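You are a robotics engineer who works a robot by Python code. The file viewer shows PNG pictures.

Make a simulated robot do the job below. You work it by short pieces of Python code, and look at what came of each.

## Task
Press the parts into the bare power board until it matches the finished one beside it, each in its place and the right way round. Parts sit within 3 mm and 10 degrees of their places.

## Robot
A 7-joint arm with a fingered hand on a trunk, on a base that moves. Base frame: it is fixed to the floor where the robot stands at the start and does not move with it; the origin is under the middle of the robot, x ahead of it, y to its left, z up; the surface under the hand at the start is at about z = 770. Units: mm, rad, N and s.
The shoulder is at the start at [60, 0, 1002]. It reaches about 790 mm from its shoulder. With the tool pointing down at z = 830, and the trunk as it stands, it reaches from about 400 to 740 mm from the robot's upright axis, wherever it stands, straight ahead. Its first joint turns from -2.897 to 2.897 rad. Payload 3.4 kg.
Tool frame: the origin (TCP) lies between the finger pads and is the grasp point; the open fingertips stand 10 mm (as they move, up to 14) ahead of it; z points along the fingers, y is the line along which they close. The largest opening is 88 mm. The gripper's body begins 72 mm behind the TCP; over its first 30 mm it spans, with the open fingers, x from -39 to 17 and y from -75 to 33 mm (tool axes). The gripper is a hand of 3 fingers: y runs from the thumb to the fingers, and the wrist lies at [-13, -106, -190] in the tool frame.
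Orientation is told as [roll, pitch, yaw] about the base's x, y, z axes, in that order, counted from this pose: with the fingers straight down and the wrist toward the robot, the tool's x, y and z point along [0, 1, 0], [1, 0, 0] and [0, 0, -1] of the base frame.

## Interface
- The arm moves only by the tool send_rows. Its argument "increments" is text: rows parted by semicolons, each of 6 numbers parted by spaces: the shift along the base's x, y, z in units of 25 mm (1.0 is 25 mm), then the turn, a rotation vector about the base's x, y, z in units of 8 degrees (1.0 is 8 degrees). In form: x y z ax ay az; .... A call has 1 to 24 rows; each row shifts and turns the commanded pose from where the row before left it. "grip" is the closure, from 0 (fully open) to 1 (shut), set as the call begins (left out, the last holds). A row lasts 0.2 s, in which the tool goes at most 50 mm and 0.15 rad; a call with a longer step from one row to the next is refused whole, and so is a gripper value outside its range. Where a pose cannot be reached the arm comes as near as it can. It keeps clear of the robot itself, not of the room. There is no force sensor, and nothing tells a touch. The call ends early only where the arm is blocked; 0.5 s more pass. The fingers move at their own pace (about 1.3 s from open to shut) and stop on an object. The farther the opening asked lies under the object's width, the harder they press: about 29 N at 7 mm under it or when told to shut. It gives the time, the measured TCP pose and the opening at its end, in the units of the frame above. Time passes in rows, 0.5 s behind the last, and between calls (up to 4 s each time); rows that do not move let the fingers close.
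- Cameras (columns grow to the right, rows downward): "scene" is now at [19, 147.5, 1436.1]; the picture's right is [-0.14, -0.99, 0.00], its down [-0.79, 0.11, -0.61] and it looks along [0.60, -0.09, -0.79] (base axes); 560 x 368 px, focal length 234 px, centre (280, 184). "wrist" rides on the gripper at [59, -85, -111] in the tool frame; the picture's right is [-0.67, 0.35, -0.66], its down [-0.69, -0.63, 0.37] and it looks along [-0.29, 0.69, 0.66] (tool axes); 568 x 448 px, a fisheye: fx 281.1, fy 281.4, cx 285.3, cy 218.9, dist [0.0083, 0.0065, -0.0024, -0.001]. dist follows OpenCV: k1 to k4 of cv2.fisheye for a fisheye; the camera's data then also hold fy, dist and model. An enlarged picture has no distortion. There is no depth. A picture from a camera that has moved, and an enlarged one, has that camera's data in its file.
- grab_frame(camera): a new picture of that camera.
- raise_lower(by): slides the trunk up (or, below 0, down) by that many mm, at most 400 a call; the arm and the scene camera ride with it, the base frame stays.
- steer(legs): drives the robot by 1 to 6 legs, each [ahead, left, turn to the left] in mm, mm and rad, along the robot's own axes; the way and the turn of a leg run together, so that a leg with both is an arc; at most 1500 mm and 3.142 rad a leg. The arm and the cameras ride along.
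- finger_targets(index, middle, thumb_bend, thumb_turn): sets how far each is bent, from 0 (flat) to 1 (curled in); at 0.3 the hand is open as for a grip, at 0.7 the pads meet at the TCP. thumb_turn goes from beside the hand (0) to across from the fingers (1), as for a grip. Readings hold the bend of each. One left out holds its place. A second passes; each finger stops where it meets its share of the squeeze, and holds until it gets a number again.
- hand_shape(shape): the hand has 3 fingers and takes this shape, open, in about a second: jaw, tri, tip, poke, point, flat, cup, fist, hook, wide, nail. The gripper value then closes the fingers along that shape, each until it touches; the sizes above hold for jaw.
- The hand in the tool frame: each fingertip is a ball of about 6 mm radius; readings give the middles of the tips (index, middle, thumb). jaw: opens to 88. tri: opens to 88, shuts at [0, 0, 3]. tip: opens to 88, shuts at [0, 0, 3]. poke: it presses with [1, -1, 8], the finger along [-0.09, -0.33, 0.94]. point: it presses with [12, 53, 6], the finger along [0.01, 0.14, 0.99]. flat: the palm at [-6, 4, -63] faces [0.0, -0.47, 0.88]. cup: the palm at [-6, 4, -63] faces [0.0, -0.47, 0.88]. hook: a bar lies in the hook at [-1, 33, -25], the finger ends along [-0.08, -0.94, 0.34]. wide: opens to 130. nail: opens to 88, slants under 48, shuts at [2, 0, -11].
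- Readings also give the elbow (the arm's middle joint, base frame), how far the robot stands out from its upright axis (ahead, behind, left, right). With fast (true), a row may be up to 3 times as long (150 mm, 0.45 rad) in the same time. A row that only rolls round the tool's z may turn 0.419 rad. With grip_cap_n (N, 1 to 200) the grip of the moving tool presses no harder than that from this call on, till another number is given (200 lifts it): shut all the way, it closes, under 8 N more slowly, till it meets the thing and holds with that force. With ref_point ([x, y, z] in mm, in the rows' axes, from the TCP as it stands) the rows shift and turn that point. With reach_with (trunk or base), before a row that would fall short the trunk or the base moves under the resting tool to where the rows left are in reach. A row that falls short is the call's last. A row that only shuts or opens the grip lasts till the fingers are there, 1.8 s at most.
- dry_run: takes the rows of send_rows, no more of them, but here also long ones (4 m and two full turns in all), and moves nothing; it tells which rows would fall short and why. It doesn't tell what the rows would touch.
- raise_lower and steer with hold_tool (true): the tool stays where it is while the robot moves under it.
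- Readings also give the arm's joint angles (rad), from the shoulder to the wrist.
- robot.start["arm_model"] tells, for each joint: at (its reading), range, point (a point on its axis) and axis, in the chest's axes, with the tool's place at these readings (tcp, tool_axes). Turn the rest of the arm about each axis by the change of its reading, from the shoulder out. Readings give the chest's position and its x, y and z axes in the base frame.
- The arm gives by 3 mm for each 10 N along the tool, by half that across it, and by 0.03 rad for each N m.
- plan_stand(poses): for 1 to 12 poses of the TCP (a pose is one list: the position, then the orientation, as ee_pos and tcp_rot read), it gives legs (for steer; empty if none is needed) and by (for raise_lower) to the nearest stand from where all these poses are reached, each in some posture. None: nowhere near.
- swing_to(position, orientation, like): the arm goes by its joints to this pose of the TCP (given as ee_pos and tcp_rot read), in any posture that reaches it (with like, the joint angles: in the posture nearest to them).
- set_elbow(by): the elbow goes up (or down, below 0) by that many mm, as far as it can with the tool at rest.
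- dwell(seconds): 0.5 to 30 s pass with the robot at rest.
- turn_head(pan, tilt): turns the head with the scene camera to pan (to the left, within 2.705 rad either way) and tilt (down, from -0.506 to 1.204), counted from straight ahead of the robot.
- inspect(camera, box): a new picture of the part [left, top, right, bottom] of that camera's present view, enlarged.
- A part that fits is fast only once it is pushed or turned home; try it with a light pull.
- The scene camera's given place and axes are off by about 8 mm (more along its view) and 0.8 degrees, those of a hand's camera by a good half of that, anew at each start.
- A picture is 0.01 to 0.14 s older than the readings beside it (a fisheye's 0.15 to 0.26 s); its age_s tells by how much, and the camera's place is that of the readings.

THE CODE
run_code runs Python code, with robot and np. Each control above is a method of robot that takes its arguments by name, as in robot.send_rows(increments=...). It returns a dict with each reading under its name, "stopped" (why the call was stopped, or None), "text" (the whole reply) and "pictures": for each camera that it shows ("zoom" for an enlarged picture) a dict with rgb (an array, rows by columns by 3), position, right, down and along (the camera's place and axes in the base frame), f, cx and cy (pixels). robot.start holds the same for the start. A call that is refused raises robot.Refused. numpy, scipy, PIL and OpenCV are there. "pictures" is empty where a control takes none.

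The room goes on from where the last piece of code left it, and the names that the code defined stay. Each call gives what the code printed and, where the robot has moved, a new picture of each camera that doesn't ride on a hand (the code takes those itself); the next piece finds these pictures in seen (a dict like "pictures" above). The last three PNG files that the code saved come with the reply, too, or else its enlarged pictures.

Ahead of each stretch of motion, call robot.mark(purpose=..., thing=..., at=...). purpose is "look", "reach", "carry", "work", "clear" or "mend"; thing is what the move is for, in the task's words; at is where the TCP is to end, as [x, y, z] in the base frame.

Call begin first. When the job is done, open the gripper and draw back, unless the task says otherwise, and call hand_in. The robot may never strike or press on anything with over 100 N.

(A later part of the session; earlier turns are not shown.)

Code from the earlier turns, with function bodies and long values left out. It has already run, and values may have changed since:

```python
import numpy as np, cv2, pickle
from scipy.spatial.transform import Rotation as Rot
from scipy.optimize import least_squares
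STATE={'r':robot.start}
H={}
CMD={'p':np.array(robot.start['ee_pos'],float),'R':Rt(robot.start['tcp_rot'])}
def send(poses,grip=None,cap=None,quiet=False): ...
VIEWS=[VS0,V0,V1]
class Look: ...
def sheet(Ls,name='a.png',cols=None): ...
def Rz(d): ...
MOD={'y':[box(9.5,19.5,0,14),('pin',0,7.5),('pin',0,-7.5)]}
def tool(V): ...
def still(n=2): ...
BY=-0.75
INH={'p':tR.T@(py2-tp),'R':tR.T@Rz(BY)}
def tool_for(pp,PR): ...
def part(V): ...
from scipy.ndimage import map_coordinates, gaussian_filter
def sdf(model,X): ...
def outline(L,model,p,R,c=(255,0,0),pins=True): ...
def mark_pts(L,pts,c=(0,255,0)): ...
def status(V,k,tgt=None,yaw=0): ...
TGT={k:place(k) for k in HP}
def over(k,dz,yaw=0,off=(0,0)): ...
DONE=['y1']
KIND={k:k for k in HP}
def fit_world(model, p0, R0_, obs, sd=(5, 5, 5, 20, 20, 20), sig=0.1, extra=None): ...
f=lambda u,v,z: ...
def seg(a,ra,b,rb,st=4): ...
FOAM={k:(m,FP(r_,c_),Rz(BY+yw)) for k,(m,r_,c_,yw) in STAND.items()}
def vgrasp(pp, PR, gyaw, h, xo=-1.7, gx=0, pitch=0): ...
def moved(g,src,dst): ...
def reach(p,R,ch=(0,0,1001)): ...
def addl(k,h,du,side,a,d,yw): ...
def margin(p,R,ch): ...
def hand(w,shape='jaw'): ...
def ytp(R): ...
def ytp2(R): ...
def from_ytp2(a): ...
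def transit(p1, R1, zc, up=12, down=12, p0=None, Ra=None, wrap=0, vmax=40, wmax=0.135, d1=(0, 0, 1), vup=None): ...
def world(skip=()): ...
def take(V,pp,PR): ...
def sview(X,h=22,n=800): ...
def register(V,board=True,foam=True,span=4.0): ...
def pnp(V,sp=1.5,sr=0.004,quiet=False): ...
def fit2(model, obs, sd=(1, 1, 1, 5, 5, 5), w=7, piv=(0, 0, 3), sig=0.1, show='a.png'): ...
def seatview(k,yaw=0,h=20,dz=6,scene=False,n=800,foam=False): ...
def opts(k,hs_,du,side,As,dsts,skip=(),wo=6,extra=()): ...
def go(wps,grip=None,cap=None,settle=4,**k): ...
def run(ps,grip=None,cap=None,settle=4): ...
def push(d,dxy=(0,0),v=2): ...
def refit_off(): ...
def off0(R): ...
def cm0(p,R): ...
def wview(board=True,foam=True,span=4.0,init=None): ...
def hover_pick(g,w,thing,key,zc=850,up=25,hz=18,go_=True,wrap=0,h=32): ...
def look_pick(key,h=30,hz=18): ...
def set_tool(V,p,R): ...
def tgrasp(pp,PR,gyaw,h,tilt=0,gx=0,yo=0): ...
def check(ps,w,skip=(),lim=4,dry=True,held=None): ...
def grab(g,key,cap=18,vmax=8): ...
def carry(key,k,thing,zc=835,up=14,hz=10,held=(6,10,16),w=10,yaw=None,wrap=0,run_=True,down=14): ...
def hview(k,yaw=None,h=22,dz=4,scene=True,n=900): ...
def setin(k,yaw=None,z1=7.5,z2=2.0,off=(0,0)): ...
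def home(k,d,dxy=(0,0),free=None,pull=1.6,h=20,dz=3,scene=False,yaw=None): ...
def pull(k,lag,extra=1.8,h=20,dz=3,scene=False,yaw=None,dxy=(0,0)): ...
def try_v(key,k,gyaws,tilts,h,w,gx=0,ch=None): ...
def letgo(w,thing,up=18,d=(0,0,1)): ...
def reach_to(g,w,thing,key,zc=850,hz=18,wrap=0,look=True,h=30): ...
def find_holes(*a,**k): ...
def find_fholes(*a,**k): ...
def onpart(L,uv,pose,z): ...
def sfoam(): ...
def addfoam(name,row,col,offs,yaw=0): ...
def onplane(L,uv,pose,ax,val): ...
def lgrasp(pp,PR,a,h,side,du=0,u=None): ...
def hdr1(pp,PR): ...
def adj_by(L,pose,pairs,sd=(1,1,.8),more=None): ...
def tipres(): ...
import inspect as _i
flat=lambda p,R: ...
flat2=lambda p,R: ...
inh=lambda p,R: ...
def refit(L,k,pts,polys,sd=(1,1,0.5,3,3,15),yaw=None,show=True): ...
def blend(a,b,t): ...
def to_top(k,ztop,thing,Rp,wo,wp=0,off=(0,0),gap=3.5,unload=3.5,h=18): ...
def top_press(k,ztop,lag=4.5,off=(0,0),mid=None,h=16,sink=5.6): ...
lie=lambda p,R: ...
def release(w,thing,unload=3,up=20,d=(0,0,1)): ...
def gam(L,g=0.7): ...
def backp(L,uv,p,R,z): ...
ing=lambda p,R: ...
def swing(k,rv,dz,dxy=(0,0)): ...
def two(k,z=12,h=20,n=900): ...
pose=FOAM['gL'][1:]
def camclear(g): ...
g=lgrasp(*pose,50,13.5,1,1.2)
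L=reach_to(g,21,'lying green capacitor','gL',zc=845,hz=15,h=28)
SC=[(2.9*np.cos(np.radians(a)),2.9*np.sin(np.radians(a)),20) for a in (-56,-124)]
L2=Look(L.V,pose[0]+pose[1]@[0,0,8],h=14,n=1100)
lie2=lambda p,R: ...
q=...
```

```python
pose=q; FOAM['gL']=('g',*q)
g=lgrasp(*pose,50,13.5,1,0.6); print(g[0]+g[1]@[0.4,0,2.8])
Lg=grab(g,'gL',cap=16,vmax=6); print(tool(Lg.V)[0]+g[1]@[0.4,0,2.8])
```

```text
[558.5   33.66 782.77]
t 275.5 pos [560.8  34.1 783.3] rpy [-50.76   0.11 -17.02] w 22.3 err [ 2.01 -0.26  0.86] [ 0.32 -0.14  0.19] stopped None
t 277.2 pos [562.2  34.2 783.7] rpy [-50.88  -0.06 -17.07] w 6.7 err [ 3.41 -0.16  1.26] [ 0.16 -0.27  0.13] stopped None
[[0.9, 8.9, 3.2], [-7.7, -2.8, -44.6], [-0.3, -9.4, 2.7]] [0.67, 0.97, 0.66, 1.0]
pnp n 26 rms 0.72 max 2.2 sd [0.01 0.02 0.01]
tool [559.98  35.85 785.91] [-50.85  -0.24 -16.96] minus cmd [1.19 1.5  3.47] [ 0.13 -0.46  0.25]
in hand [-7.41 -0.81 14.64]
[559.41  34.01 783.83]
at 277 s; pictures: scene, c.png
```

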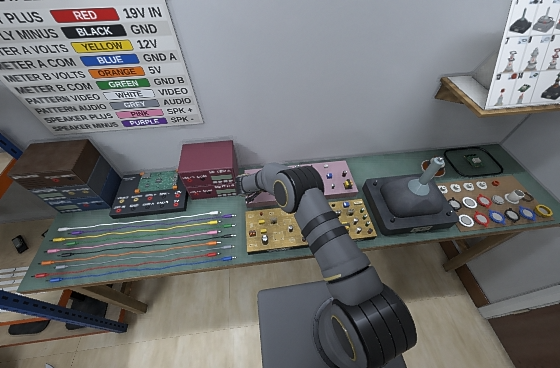

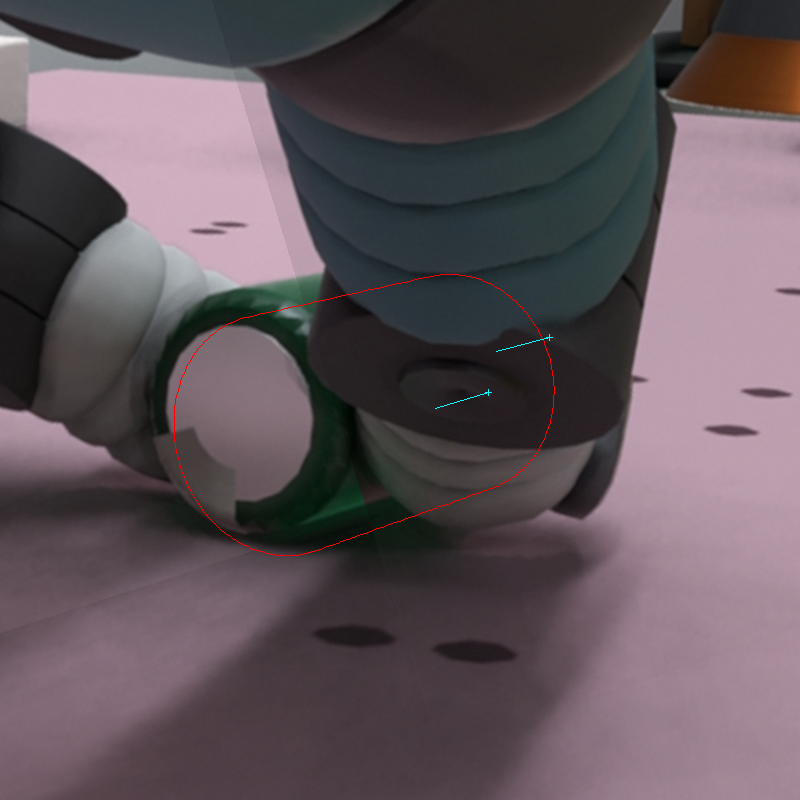

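```python
q=fit_world(MOD['g'],pose[0]+[0.7,0,0.7],pose[1],[(Lg,[(SC[0],(236,469)),(SC[1],(194,428))],[[(152,400),(165,335),(200,300),(250,284),(318,275)],[(175,495),(215,530)]])],sd=(1.2,0.7,1,4,15,4))
take(Lg.V,*q); Lg.reset(); outline(Lg,MOD['g'],*q); sheet([Lg])
for t_ in Lg.V.tips: print(INH['R'].T@(t_-INH['p']))
print(carry('gL','g1','green capacitor',held=(6.3,6.3,20),w=7,up=14,zc=850,hz=11,down=18,run_=False))
```

```text
p [555.45  20.8  783.58] z [ 0.32  0.95 -0.02] y [-0.52  0.19  0.83] rms 0.48 sd [0.6  0.67 0.4  1.79 2.74 2.41]
in hand [-8.12  0.05 13.66]
[-6.95 -4.78 14.06]
[-17.2   33.37  44.64]
[ 7.58  6.38 13.13]
seat [428.42  27.14 787.63] [-147.11   -1.69   40.24] {}
25 rows; near: {}
every row is in reach
False
at 277 s; pictures: scene, a.png
```

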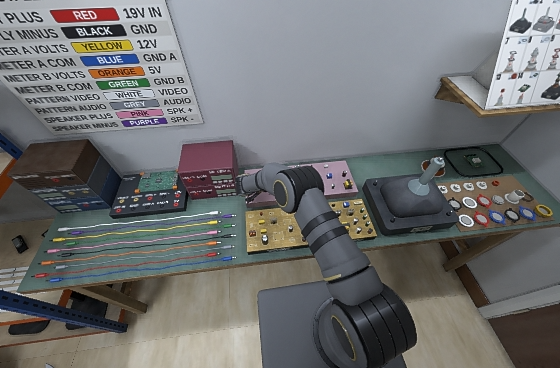

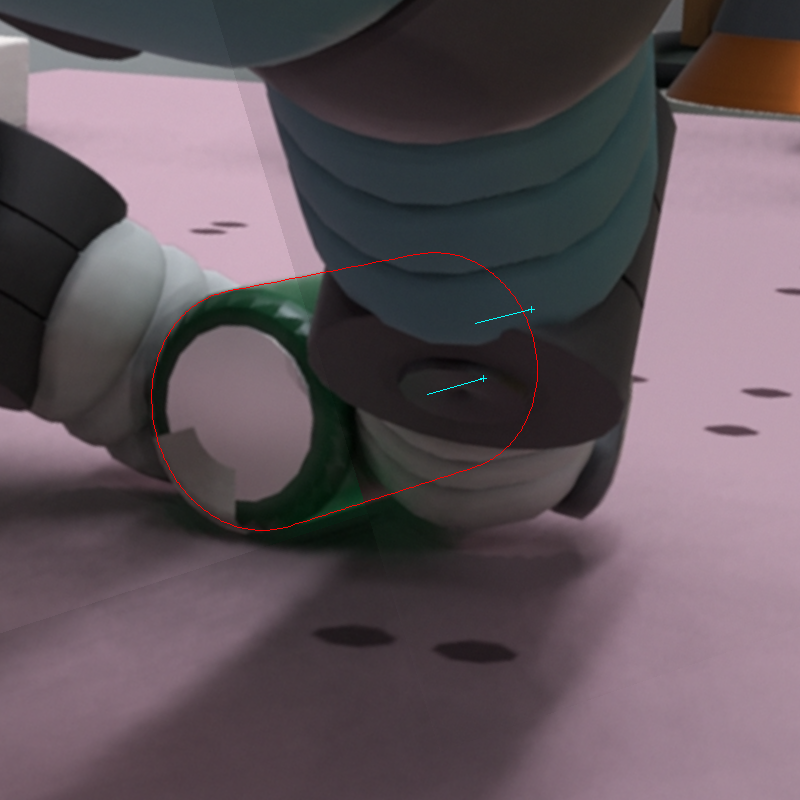

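```python
if carry('gL','g1','green capacitor',held=(6.3,6.3,20),w=7,up=14,zc=845,hz=12,down=18): L,LS=hview('g1',h=22,dz=6,scene=True)
```

```text
seat [428.42  27.14 787.63] [-147.11   -1.69   40.24] {}
25 rows; near: {}
every row is in reach
t 283.5 pos [431.4  25.1 797.6] rpy [  40.45   -1.72 -146.96] w 6.9 err [ 1.98 -0.16  0.44] [-0.2  -0.09  0.15] stopped None
[[0.4, 9.1, 4.2], [-6.8, -1.6, -49.1], [1.5, -11.0, 1.9]]
pnp n 10 rms 0.26 max 0.7 sd [0.15 0.19 0.15]
tool [429.18  26.92 799.57] [  40.41   -1.77 -146.92] minus cmd [-0.25  1.66  2.41] [-0.19 -0.03  0.19]
part-target [ 0.77 -0.27 11.95] tips [ 0.77 -0.29  5.95] rot [-0.19 -0.03  0.19]
pnp n 13 rms 0.11 max 0.3 sd [1.84 1.84 0.66]
at 284 s; pictures: scene, a.png
```

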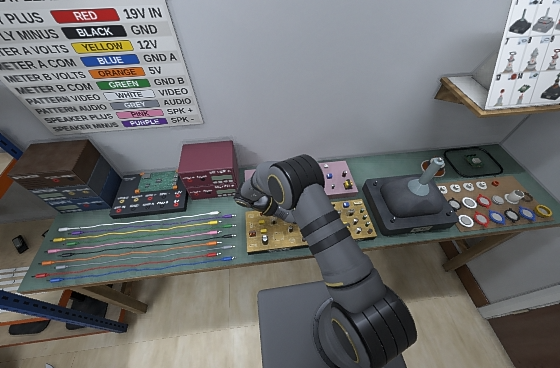

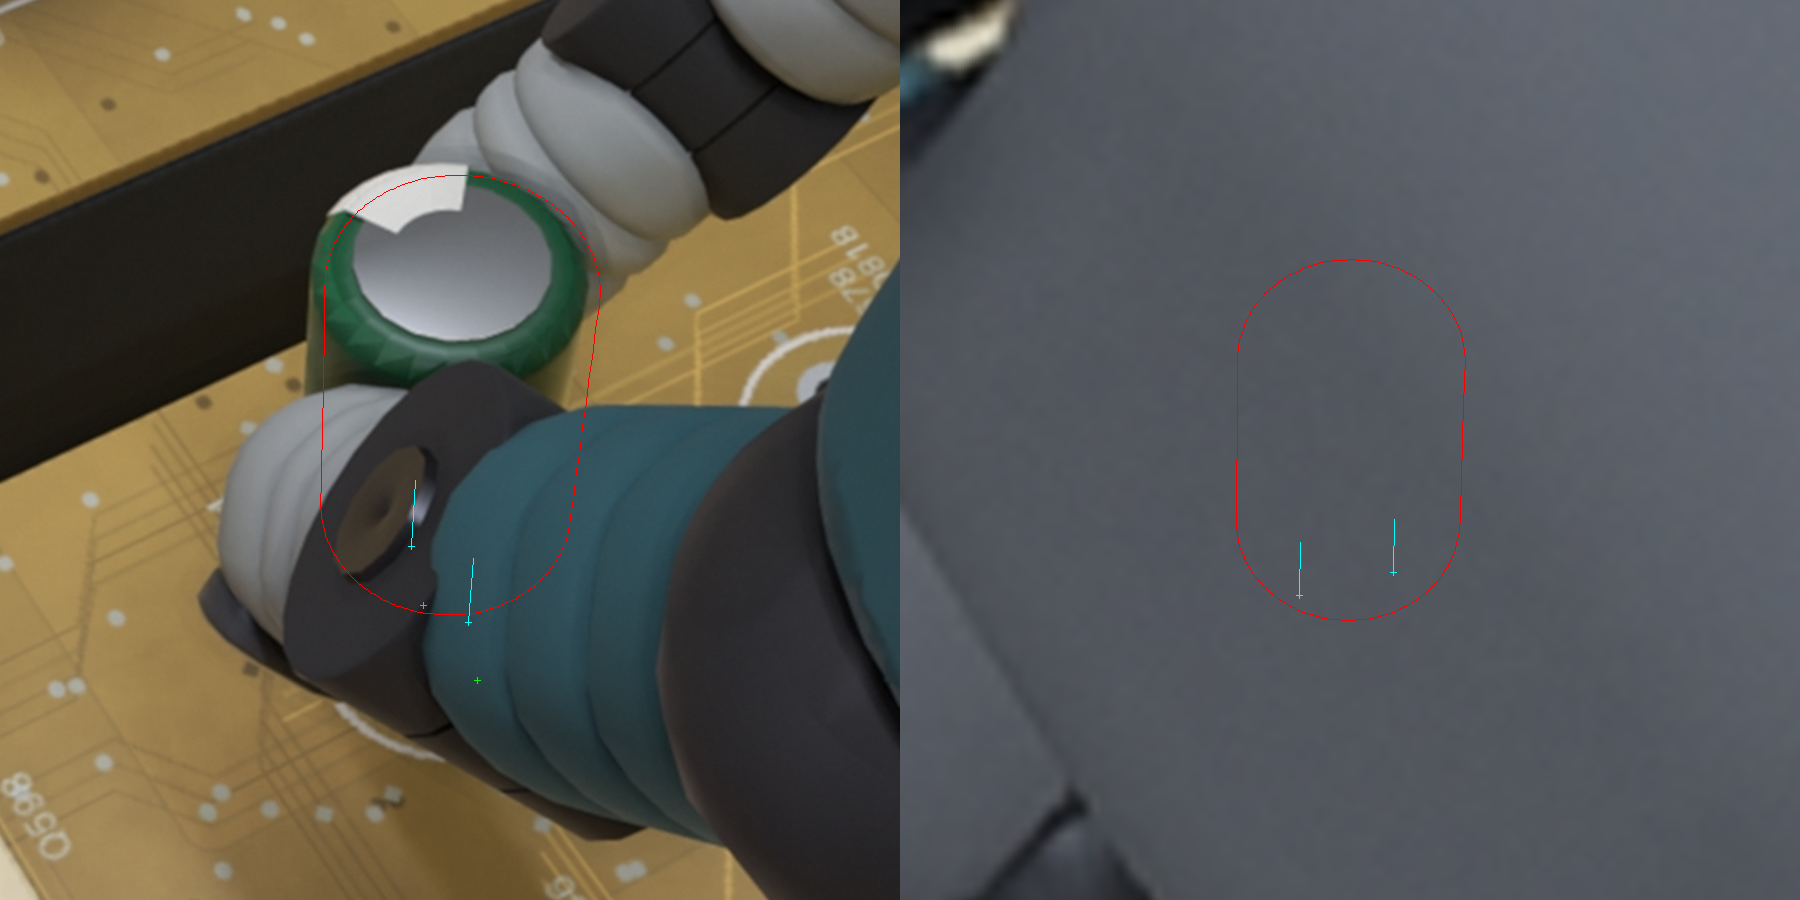

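```python
Vn=L.V; pp,PR=part(Vn)
La=Look(Vn,pp+PR@[0,0,18.5],h=9,n=900)
for i in range(len(VIEWS)-8,len(VIEWS)): print(i,tool(VIEWS[i])[0])
Vo=[v for v in VIEWS if abs(tool(v)[0][2]-803.4)<0.2 and abs(tool(v)[0][0]-373.6)<0.3][0]
Lb=Look(Vo,TGT['g3']+[0,0,18.5],h=9,n=900,shoot=False); sheet([La,Lb])
```

```text
94 [374.01  23.35 806.68]
95 [373.94  27.05 789.55]
96 [374.36  24.75 787.73]
97 [373.57  25.6  803.4 ]
98 [373.58  25.57 803.36]
99 [561.16  36.79 799.51]
100 [559.98  35.85 785.91]
101 [429.18  26.92 799.57]
at 284 s; pictures: a.png
```

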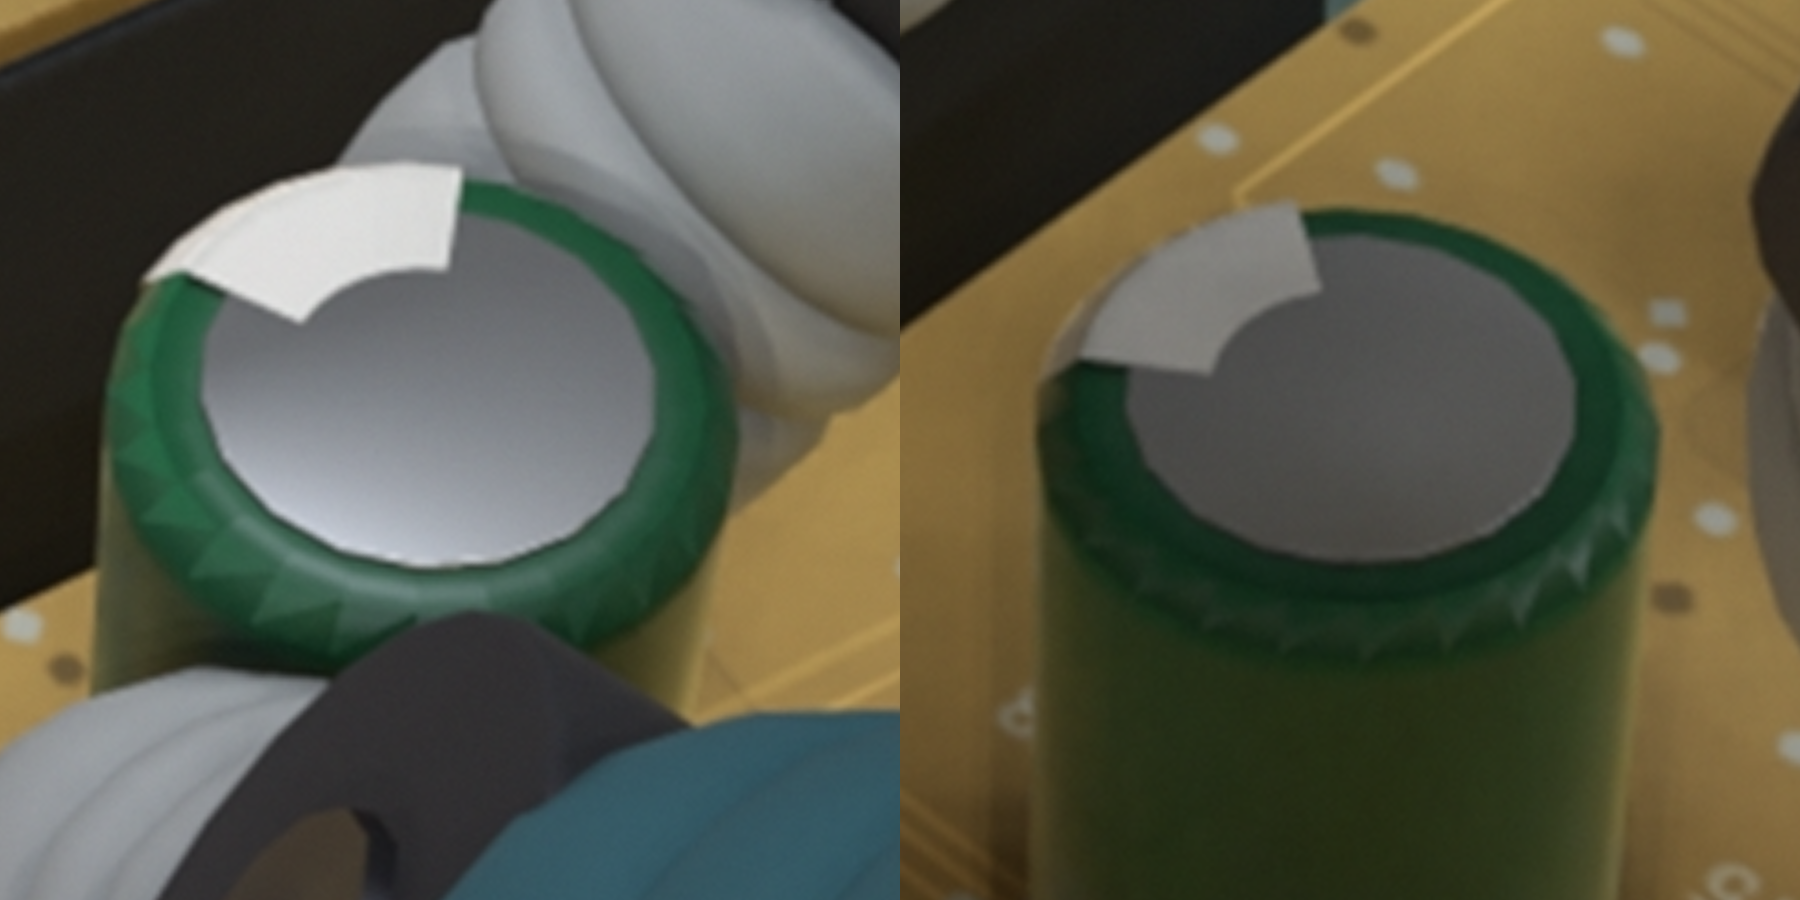

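```python
def disc_pts(L,p,R,rd=4.45,z=20.0,angs=np.arange(-42,223,6),w=1.0):
    g_=gaussian_filter(L.img.astype(float),(1.5,1.5,0)); f=g_[...,0]/(g_[...,1]+4); out=[]
    for a in np.radians(angs):
        rr=np.linspace(rd-w,rd+w,161); P=L.uv(p+np.c_[rr*np.cos(a),rr*np.sin(a),np.full(len(rr),z)]@R.T)
        v=map_coordinates(g_[...,0],[P[:,1]-.5,P[:,0]-.5],order=1); ch_=map_coordinates(f,[P[:,1]-.5,P[:,0]-.5],order=1)
        gr=v[:-8]-v[8:]; i=gr.argmax()
        if 0<i<len(gr)-1 and ch_[max(i-15,0)]>0.8 and ch_[min(i+25,160)]<0.75: out.append(P[i+4])
    return np.array(out)
def planepts(L,P,p,R,z):
    Rc,pc=L.V.pose(); d=np.c_[(P[:,0]-L.n/2)/L.f,(P[:,1]-L.n/2)/L.f,np.ones(len(P))]@(Rc@L.B).T@R; o=(pc-p)@R; return o+d*((z-o[2])/d[:,2])[:,None]
def discres(L,P,p,R,rd,z=20.0): return np.hypot(*planepts(L,P,p,R,z)[:,:2].T)-rd
# reference
Pb=disc_pts(Lb,TGT['g3'],Rz(BY)); X=planepts(Lb,Pb,TGT['g3'],Rz(BY),20)
def f(x):
    R=Rot.from_rotvec(np.radians([x[0],x[1],0])).as_matrix()@Rz(BY); p=TGT['g3']+[x[3],x[4],0]; return np.r_[discres(Lb,Pb,p,R,x[2])/0.04,x[3]/0.15,x[4]/0.15]
s_=least_squares(f,[0,0,4.4,0,0]); print(len(Pb),s_.x,np.std(s_.fun),np.sqrt(np.diag(np.linalg.inv(s_.jac.T@s_.jac))))
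Rb=Rot.from_rotvec(np.radians([s_.x[0],s_.x[1],0])).as_matrix()@Rz(BY); pb=TGT['g3']+[s_.x[3],s_.x[4],0]; RD=s_.x[2]
cb=planepts(Lb,np.array([(311,375),(421,289),(181,358),(398,204)],float),pb,Rb,20); print(cb,np.hypot(*cb[:,:2].T),np.degrees(np.arctan2(cb[:,1],cb[:,0])))
mark_pts(Lb,Pb)
Pa=disc_pts(La,pp+[0.4,-0.3,0],PR,w=1.3); mark_pts(La,Pa); print(len(Pa)); sheet([La,Lb])
```

```text
45 [-0.47 -0.14  4.48  0.01 -0.22] 0.579286594406918 [0.23 0.24 0.01 0.08 0.09]
[[ 1.56 -2.37 20.  ]
 [-1.74 -2.45 20.  ]
 [ 3.05 -4.52 20.  ]
 [-3.18 -4.42 20.  ]] [2.84 3.   5.46 5.45] [ -56.63 -125.45  -55.99 -125.73]
45
at 284 s; pictures: a.png
```

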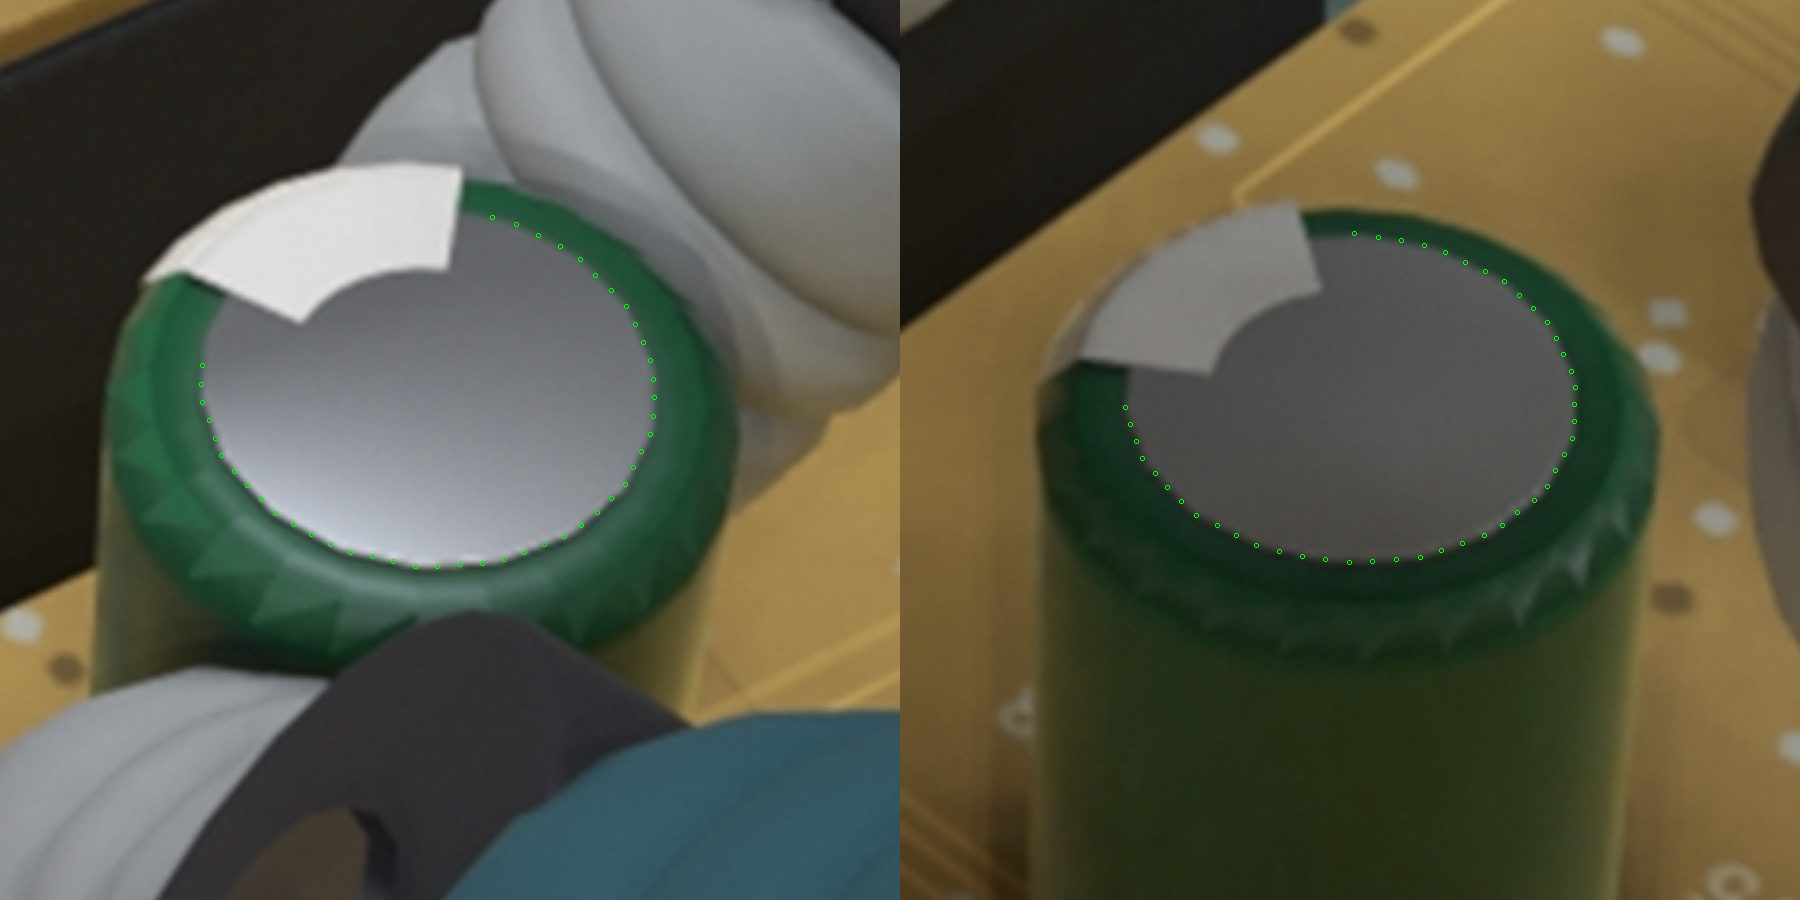

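```python
SC=[(2.92*np.cos(np.radians(a)),2.92*np.sin(np.radians(a)),20) for a in (-55.3,-124.7)]
def fit_disc(La,pts,polys=None,sd=(1,1,0.7,8,8,10),k='g1',rd=None,z=20.0):
    rd=RD if rd is None else rd
    pp,PR=part(La.V); Pa=disc_pts(La,pp,PR,rd,z,w=1.3)
    q=fit_world(MOD[KIND[k]],pp,PR,[(La,pts,polys)],sd=sd,extra=lambda p,R: discres(La,Pa,p,R,rd,z)/0.06,sig=0.15)
    take(La.V,*q); status(La.V,k); La.reset(); outline(La,MOD[KIND[k]],*q); mark_pts(La,Pa); sheet([La]); return q
La.reset()
q=fit_disc(La,[(SC[0],(302,323)),(SC[1],(448,269))],[[(103,450),(92,680)],[(730,490),(700,700)]])
for t_ in La.V.tips: print(INH['R'].T@(t_-INH['p']))
```

```text
p [430.88  23.4  784.64] z [-0.01  0.04  1.  ] y [ 0.11  0.99 -0.04] rms 0.40 sd [0.23 0.29 0.3  0.41 0.33 0.79]
in hand [-6.73  0.03 13.89]
part-target [ 1.47 -1.25 12.66] tips [ 1.53 -1.51  6.67] rot [-2.4  -0.76 -5.54]
[-7.07 -5.36 12.18]
[-22.76  31.58  49.54]
[ 8.14  7.86 14.33]
at 284 s; pictures: a.png
```

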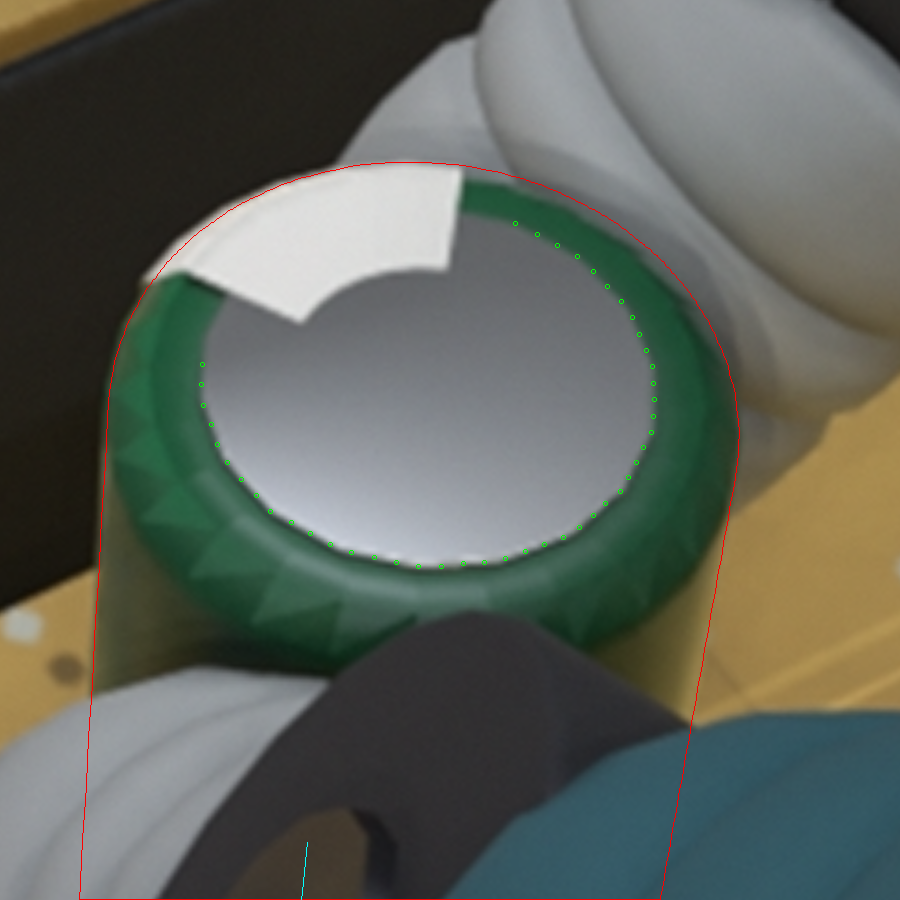

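```python
go([over('g1',8.0)],vmax=3,wmax=0.05); print(STATE['r']['fingertips'])
V=wview(foam=False); pp,PR=status(V,'g1'); La=Look(V,pp+PR@[0,0,18.5],h=9,n=900); outline(La,MOD['g'],pp,PR); La.dot([pp+PR@np.array(x) for x in SC],(255,0,0)); sheet([La])
```

```text
t 285.2 pos [430.3  25.5 793.5] rpy [  38.16   -0.86 -141.64] w 6.9 err [ 2.44 -0.21  0.85] [-0.23 -0.21 -0.12] stopped None
[[0.4, 9.1, 4.2], [-6.8, -1.6, -49.1], [1.5, -11.0, 1.9]]
pnp n 12 rms 2.31 max 12.3 sd [0.09 0.17 0.09]
tool [428.15  27.32 794.74] [  38.18   -0.8  -141.59] minus cmd [0.3  1.61 2.1 ] [-0.2  -0.27 -0.07]
part-target [ 0.59 -0.06  7.69] tips [ 0.62 -0.06  1.69] rot [-0.01 -0.24 -0.25]
at 285 s; pictures: scene, a.png
```

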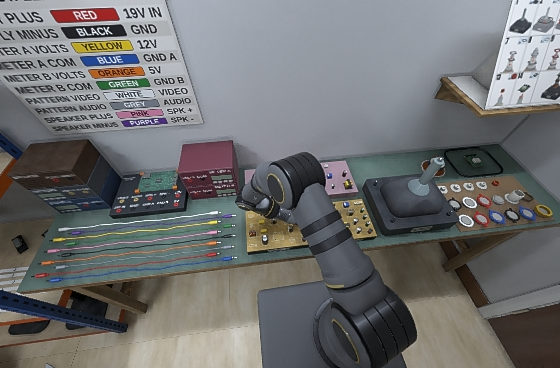

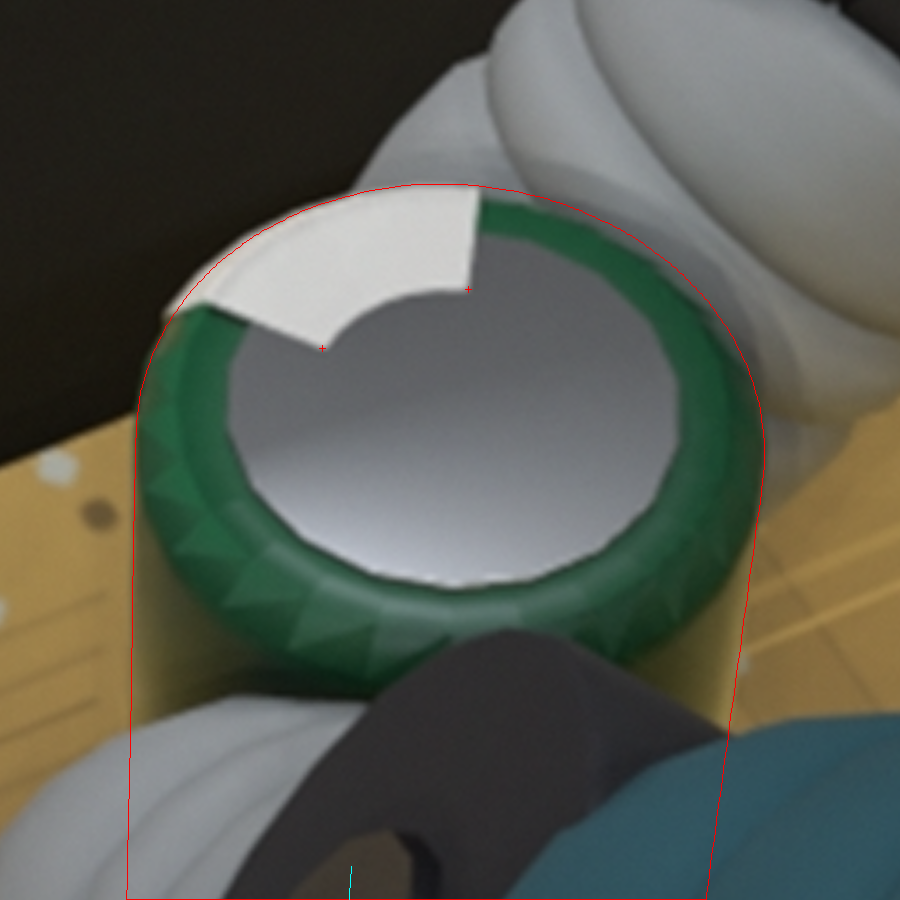

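```python
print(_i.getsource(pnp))
V=wview(foam=True); print(list(V.obs)); status(V,'g1')
```

```text
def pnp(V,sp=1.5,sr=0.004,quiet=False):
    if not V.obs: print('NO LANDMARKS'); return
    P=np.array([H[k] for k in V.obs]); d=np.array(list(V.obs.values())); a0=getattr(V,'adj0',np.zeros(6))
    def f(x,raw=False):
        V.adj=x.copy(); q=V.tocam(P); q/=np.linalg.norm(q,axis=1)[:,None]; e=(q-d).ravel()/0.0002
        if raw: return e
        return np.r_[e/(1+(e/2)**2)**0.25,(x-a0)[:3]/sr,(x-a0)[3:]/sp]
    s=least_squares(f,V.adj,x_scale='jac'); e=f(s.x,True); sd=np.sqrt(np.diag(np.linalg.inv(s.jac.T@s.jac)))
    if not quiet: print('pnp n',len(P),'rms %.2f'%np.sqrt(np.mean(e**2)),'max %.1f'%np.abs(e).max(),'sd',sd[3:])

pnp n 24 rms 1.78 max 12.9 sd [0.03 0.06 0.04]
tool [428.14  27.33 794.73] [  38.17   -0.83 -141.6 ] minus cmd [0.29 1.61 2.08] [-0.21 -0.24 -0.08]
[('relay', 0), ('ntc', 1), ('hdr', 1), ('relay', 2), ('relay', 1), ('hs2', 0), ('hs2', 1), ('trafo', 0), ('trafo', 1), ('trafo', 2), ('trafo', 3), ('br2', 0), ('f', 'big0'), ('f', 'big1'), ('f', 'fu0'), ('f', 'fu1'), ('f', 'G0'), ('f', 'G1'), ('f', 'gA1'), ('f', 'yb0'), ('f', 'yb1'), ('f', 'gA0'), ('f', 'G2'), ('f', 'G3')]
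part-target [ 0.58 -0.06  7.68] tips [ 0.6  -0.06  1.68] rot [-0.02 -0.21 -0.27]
at 285 s; pictures: 1525_zoom.png, 1526_zoom.png, 1527_zoom.png
```

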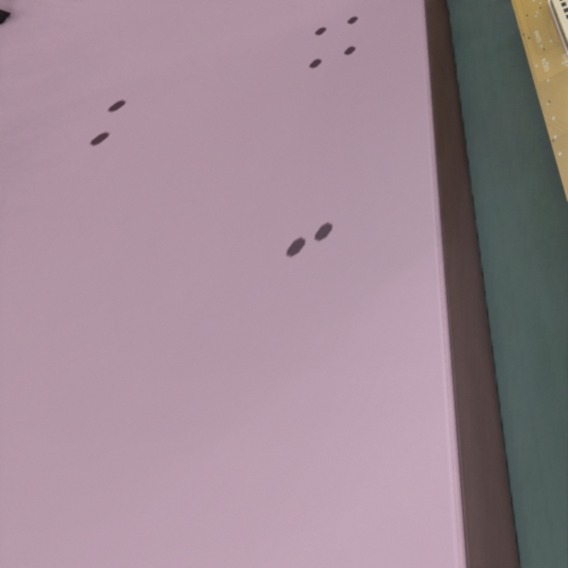

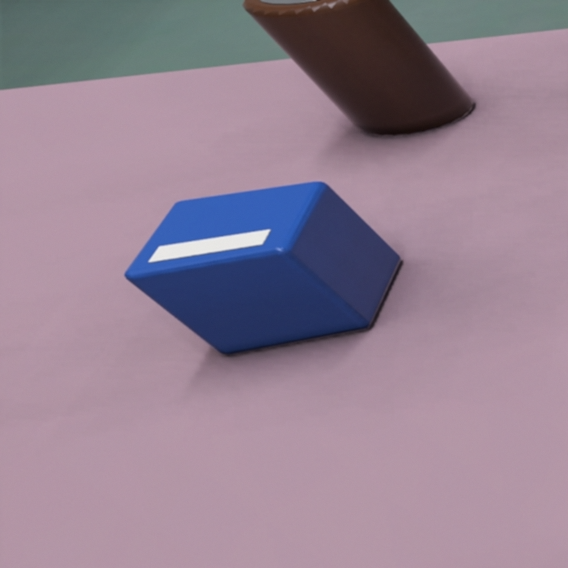

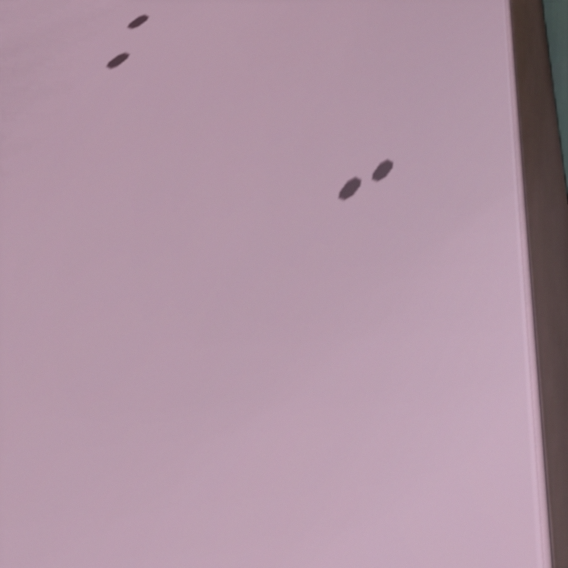

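```python
H_old={}
def prune():
    for k_ in list(H):
        if k_[0] in DONE: H_old[k_]=H.pop(k_)
prune()
robot.mark(purpose='work',thing='green capacitor',at=list(tool_for(TGT['g1'],Rz(BY))[0]))
setin('g1',z1=7.0,z2=2.5,off=(0.1,0))
V=wview(foam=True,span=6); pp,PR=status(V,'g1'); La=Look(V,pp+PR@[0,0,18.5],h=10,n=900); outline(La,MOD['g'],pp,PR); La.dot([pp+PR@np.array(x) for x in SC],(255,0,0))
for dz_ in (6,4): La.dot([TGT['g1']+[0,0,dz_]+Rz(BY)@np.array(x) for x in SC],(0,0,255))
sheet([La])
```

```text
t 287.5 pos [429.1  27.2 790.2] rpy [  37.87   -1.2  -141.23] w 6.9 err [1.68 1.44 2.72] [-0.24  0.04  0.01] stopped None
[[0.7, 8.7, 3.3], [-6.8, -1.6, -49.1], [1.0, -10.3, 2.6]]
pnp n 22 rms 0.64 max 3.2 sd [0.03 0.06 0.04]
tool [427.11  27.58 790.87] [  37.96   -1.18 -141.09] minus cmd [-0.31  1.82  3.39] [-0.29 -0.03  0.15]
part-target [-0.54  0.2   3.81] tips [-0.56  0.19 -2.19] rot [-0.08  0.2   0.23]
at 288 s; pictures: scene, a.png
```

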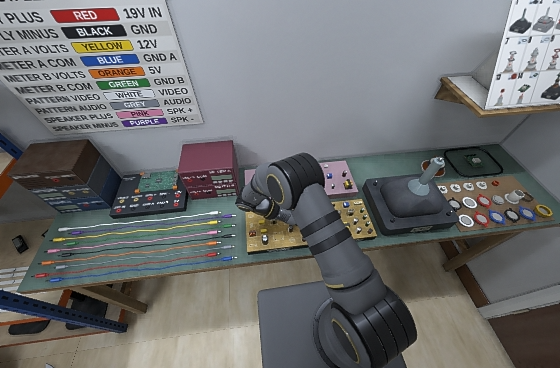

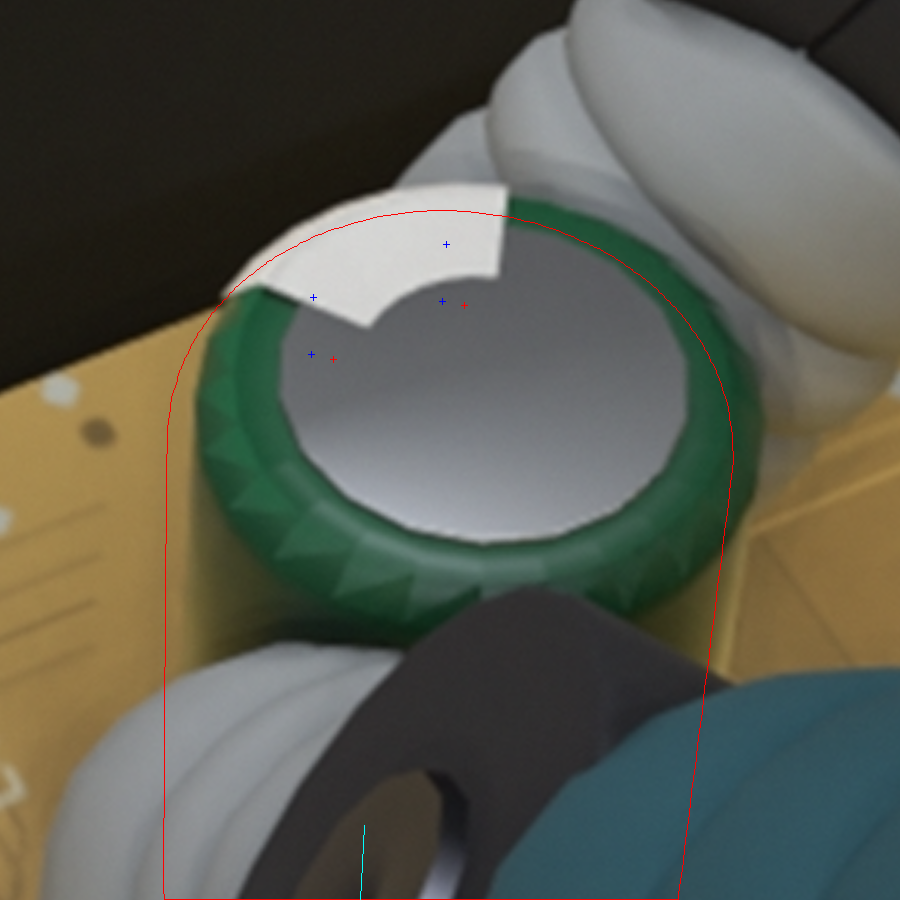

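```python
keep=(INH['p'].copy(),INH['R'].copy()); La.reset()
INH['p']=INH['p']+tool(V)[1].T@np.array([-0.6,0,1.0])
q=fit_disc(La,[(SC[0],(370,327)),(SC[1],(498,276))],[[(195,450),(184,640)],[(750,520),(730,660)]])
```

```text
p [428.79  25.04 776.82] z [-0.02  0.01  1.  ] y [ 0.03  1.   -0.  ] rms 0.36 sd [0.2  0.28 0.29 0.4  0.32 0.87]
in hand [-6.26 -0.   12.94]
part-target [-0.62  0.39  4.84] tips [-0.5   0.36 -1.15] rot [-0.31 -1.22 -0.98]
at 288 s; pictures: a.png
```

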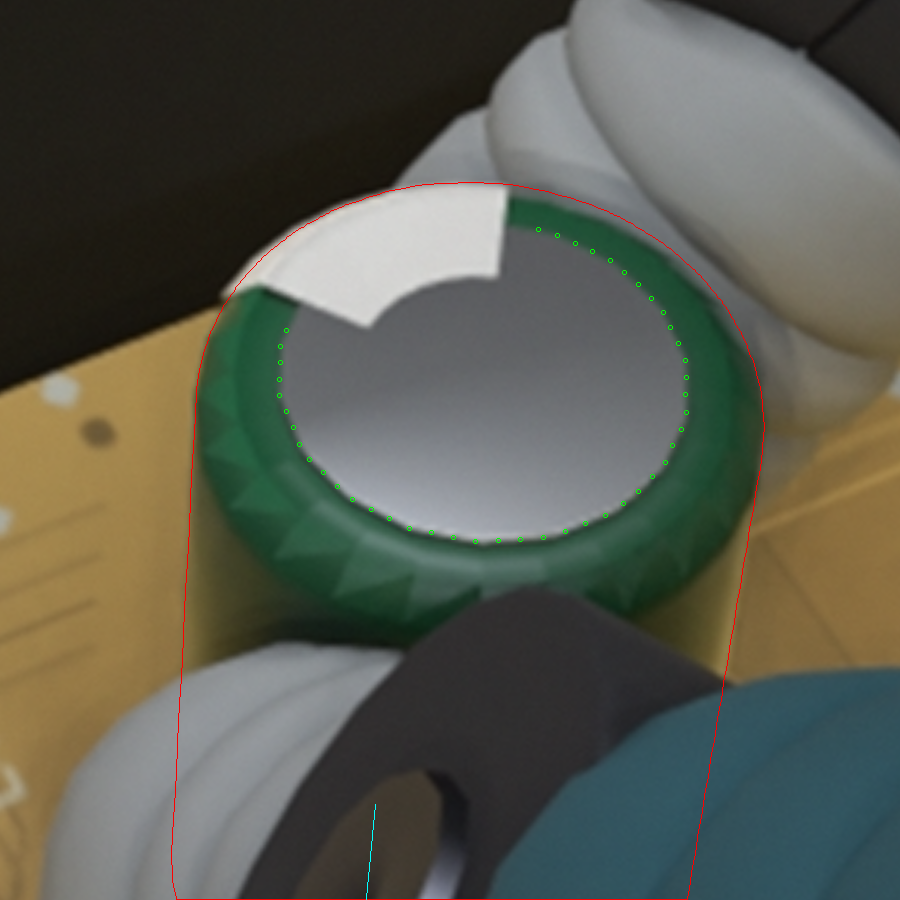

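```python
def press(d,dxy=(0,0),th=0):
    y=CMD['R'][:,1].copy(); y[2]=0; y/=np.linalg.norm(y); a=np.cross([0,0,1.],-y)
    dR=Rot.from_rotvec(np.radians(th)*a).as_matrix()
    r=go([(CMD['p']+[dxy[0],dxy[1],-d],dR@CMD['R'])],vmax=2); print(r['fingertips'])
press(8.3,(0.8,-0.4),th=3)
V=wview(foam=True,span=6); status(V,'g1'); La=Look(V,TGT['g1']+[0,0,18],h=12,n=900); outline(La,MOD['g'],TGT['g1'],Rz(BY),(0,0,255),False); La.dot([TGT['g1']+Rz(BY)@np.array(x) for x in SC],(0,0,255)); sheet([La])
```

```text
t 289.6 pos [430.9  26.  780.9] rpy [  38.1    -3.95 -141.29] w 5.9 err [2.68 0.64 1.72] [-0.26 -0.3  -0.02] stopped None
[[1.1, 9.3, 3.4], [-6.8, -1.6, -49.1], [0.7, -9.4, 1.8]]
pnp n 20 rms 0.81 max 3.1 sd [0.03 0.05 0.03]
tool [427.81  27.5  784.26] [  38.17   -3.97 -141.26] minus cmd [-0.41  2.13  5.08] [-0.33 -0.33  0.02]
part-target [-0.43 -0.17 -1.72] tips [-0.52 -0.4  -7.72] rot [-2.25  0.8  -1.11]
at 290 s; pictures: scene, a.png
```

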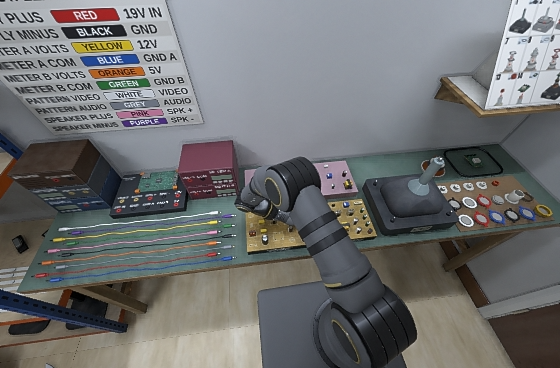

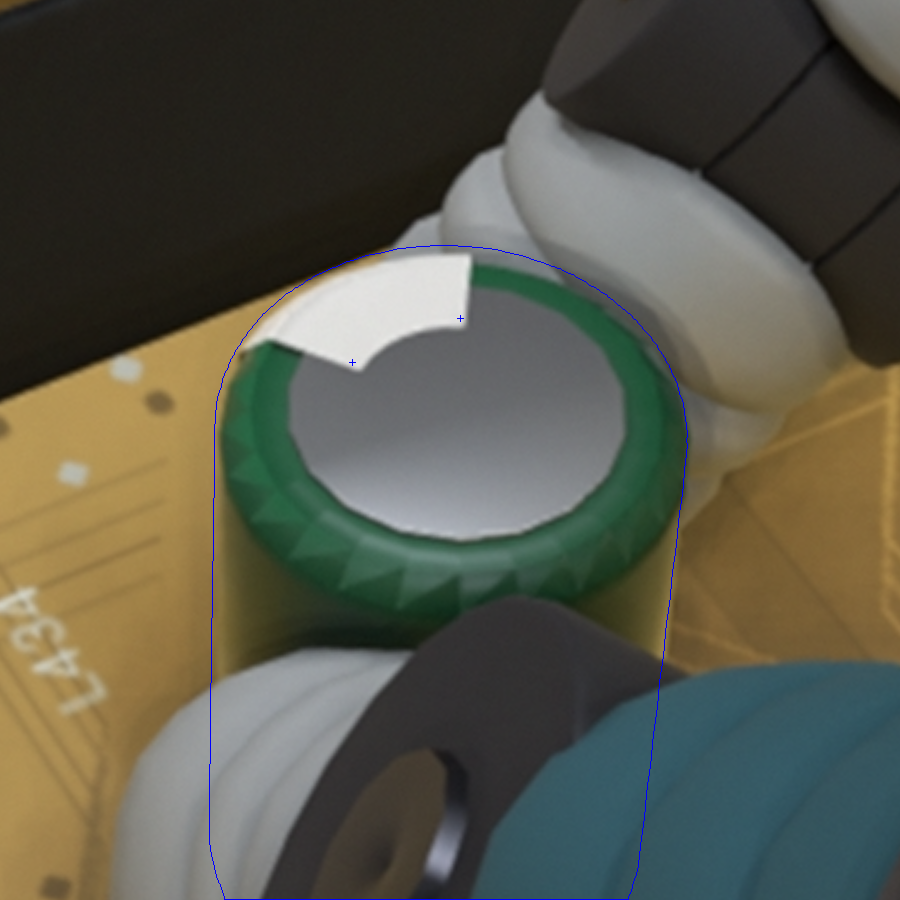

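```python
send([(CMD['p']-[0,0,1.5],CMD['R'])]*2,quiet=True)
release(20,'green capacitor',unload=3.5,up=18); send(still(3))
V=wview(foam=True); L=Look(V,TGT['g1']+[12,0,10],h=32,n=1000); outline(L,MOD['g'],TGT['g1'],Rz(BY),(0,0,255),False); outline(L,MOD['hdr'],TGT['hdr'],Rz(BY),(0,0,255),False); sheet([L])
DONE.append('g1'); prune()
try_v('var','var',[0,180],[0,-15,-25,20],10,5)
```

```text
t 292.3 pos [429.9  24.3 800.2] rpy [  37.99   -4.01 -141.29] w 23.1 err [ 1.68 -1.06  1.02] [-0.21 -0.19 -0.03] stopped None
pnp n 23 rms 0.70 max 3.0 sd [0.03 0.06 0.04]
tool [428.1   26.58 801.41] [  38.    -4.  -141.2] minus cmd [-0.12  1.22  2.24] [-0.21 -0.2   0.06]
0 0 pick [89.  0.  0.] 0 0.49 {} | place [89.  0.  0.] 0 0.74 {}
0 -15 pick [ 89.   0. -15.] 0 0.86 {} | place [ 89.   0. -15.] 0 0.53 {}
0 -25 pick [ 89.   0. -25.] 0 0.97 {} | place [ 89.   0. -25.] 0 0.41 {}
0 20 pick [89.  0. 20.] 49 0.21 {} | place [89.  0. 20.] 0 0.97 {}
180 0 pick [-91.   0.   0.] 30 0.21 {'meter': -28.3} | place [-91.   0.   0.] 0 0.63 {'By1': -0.1}
180 -15 pick [-91.   0. -15.] 66 0.21 {'meter': -39.6} | place [-91.   0. -15.] 0 0.58 {'By1': -0.3}
180 -25 pick [-91.   0. -25.] 91 0.21 {'meter': -44.0} | place [-91.   0. -25.] 0 0.36 {'By1': -0.6}
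180 20 pick [-91.   0.  20.] 0 0.61 {'meter': -16.3} | place [-91.   0.  20.] 0 0.73 {'By1': -0.1}
at 292 s; pictures: scene, a.png
```

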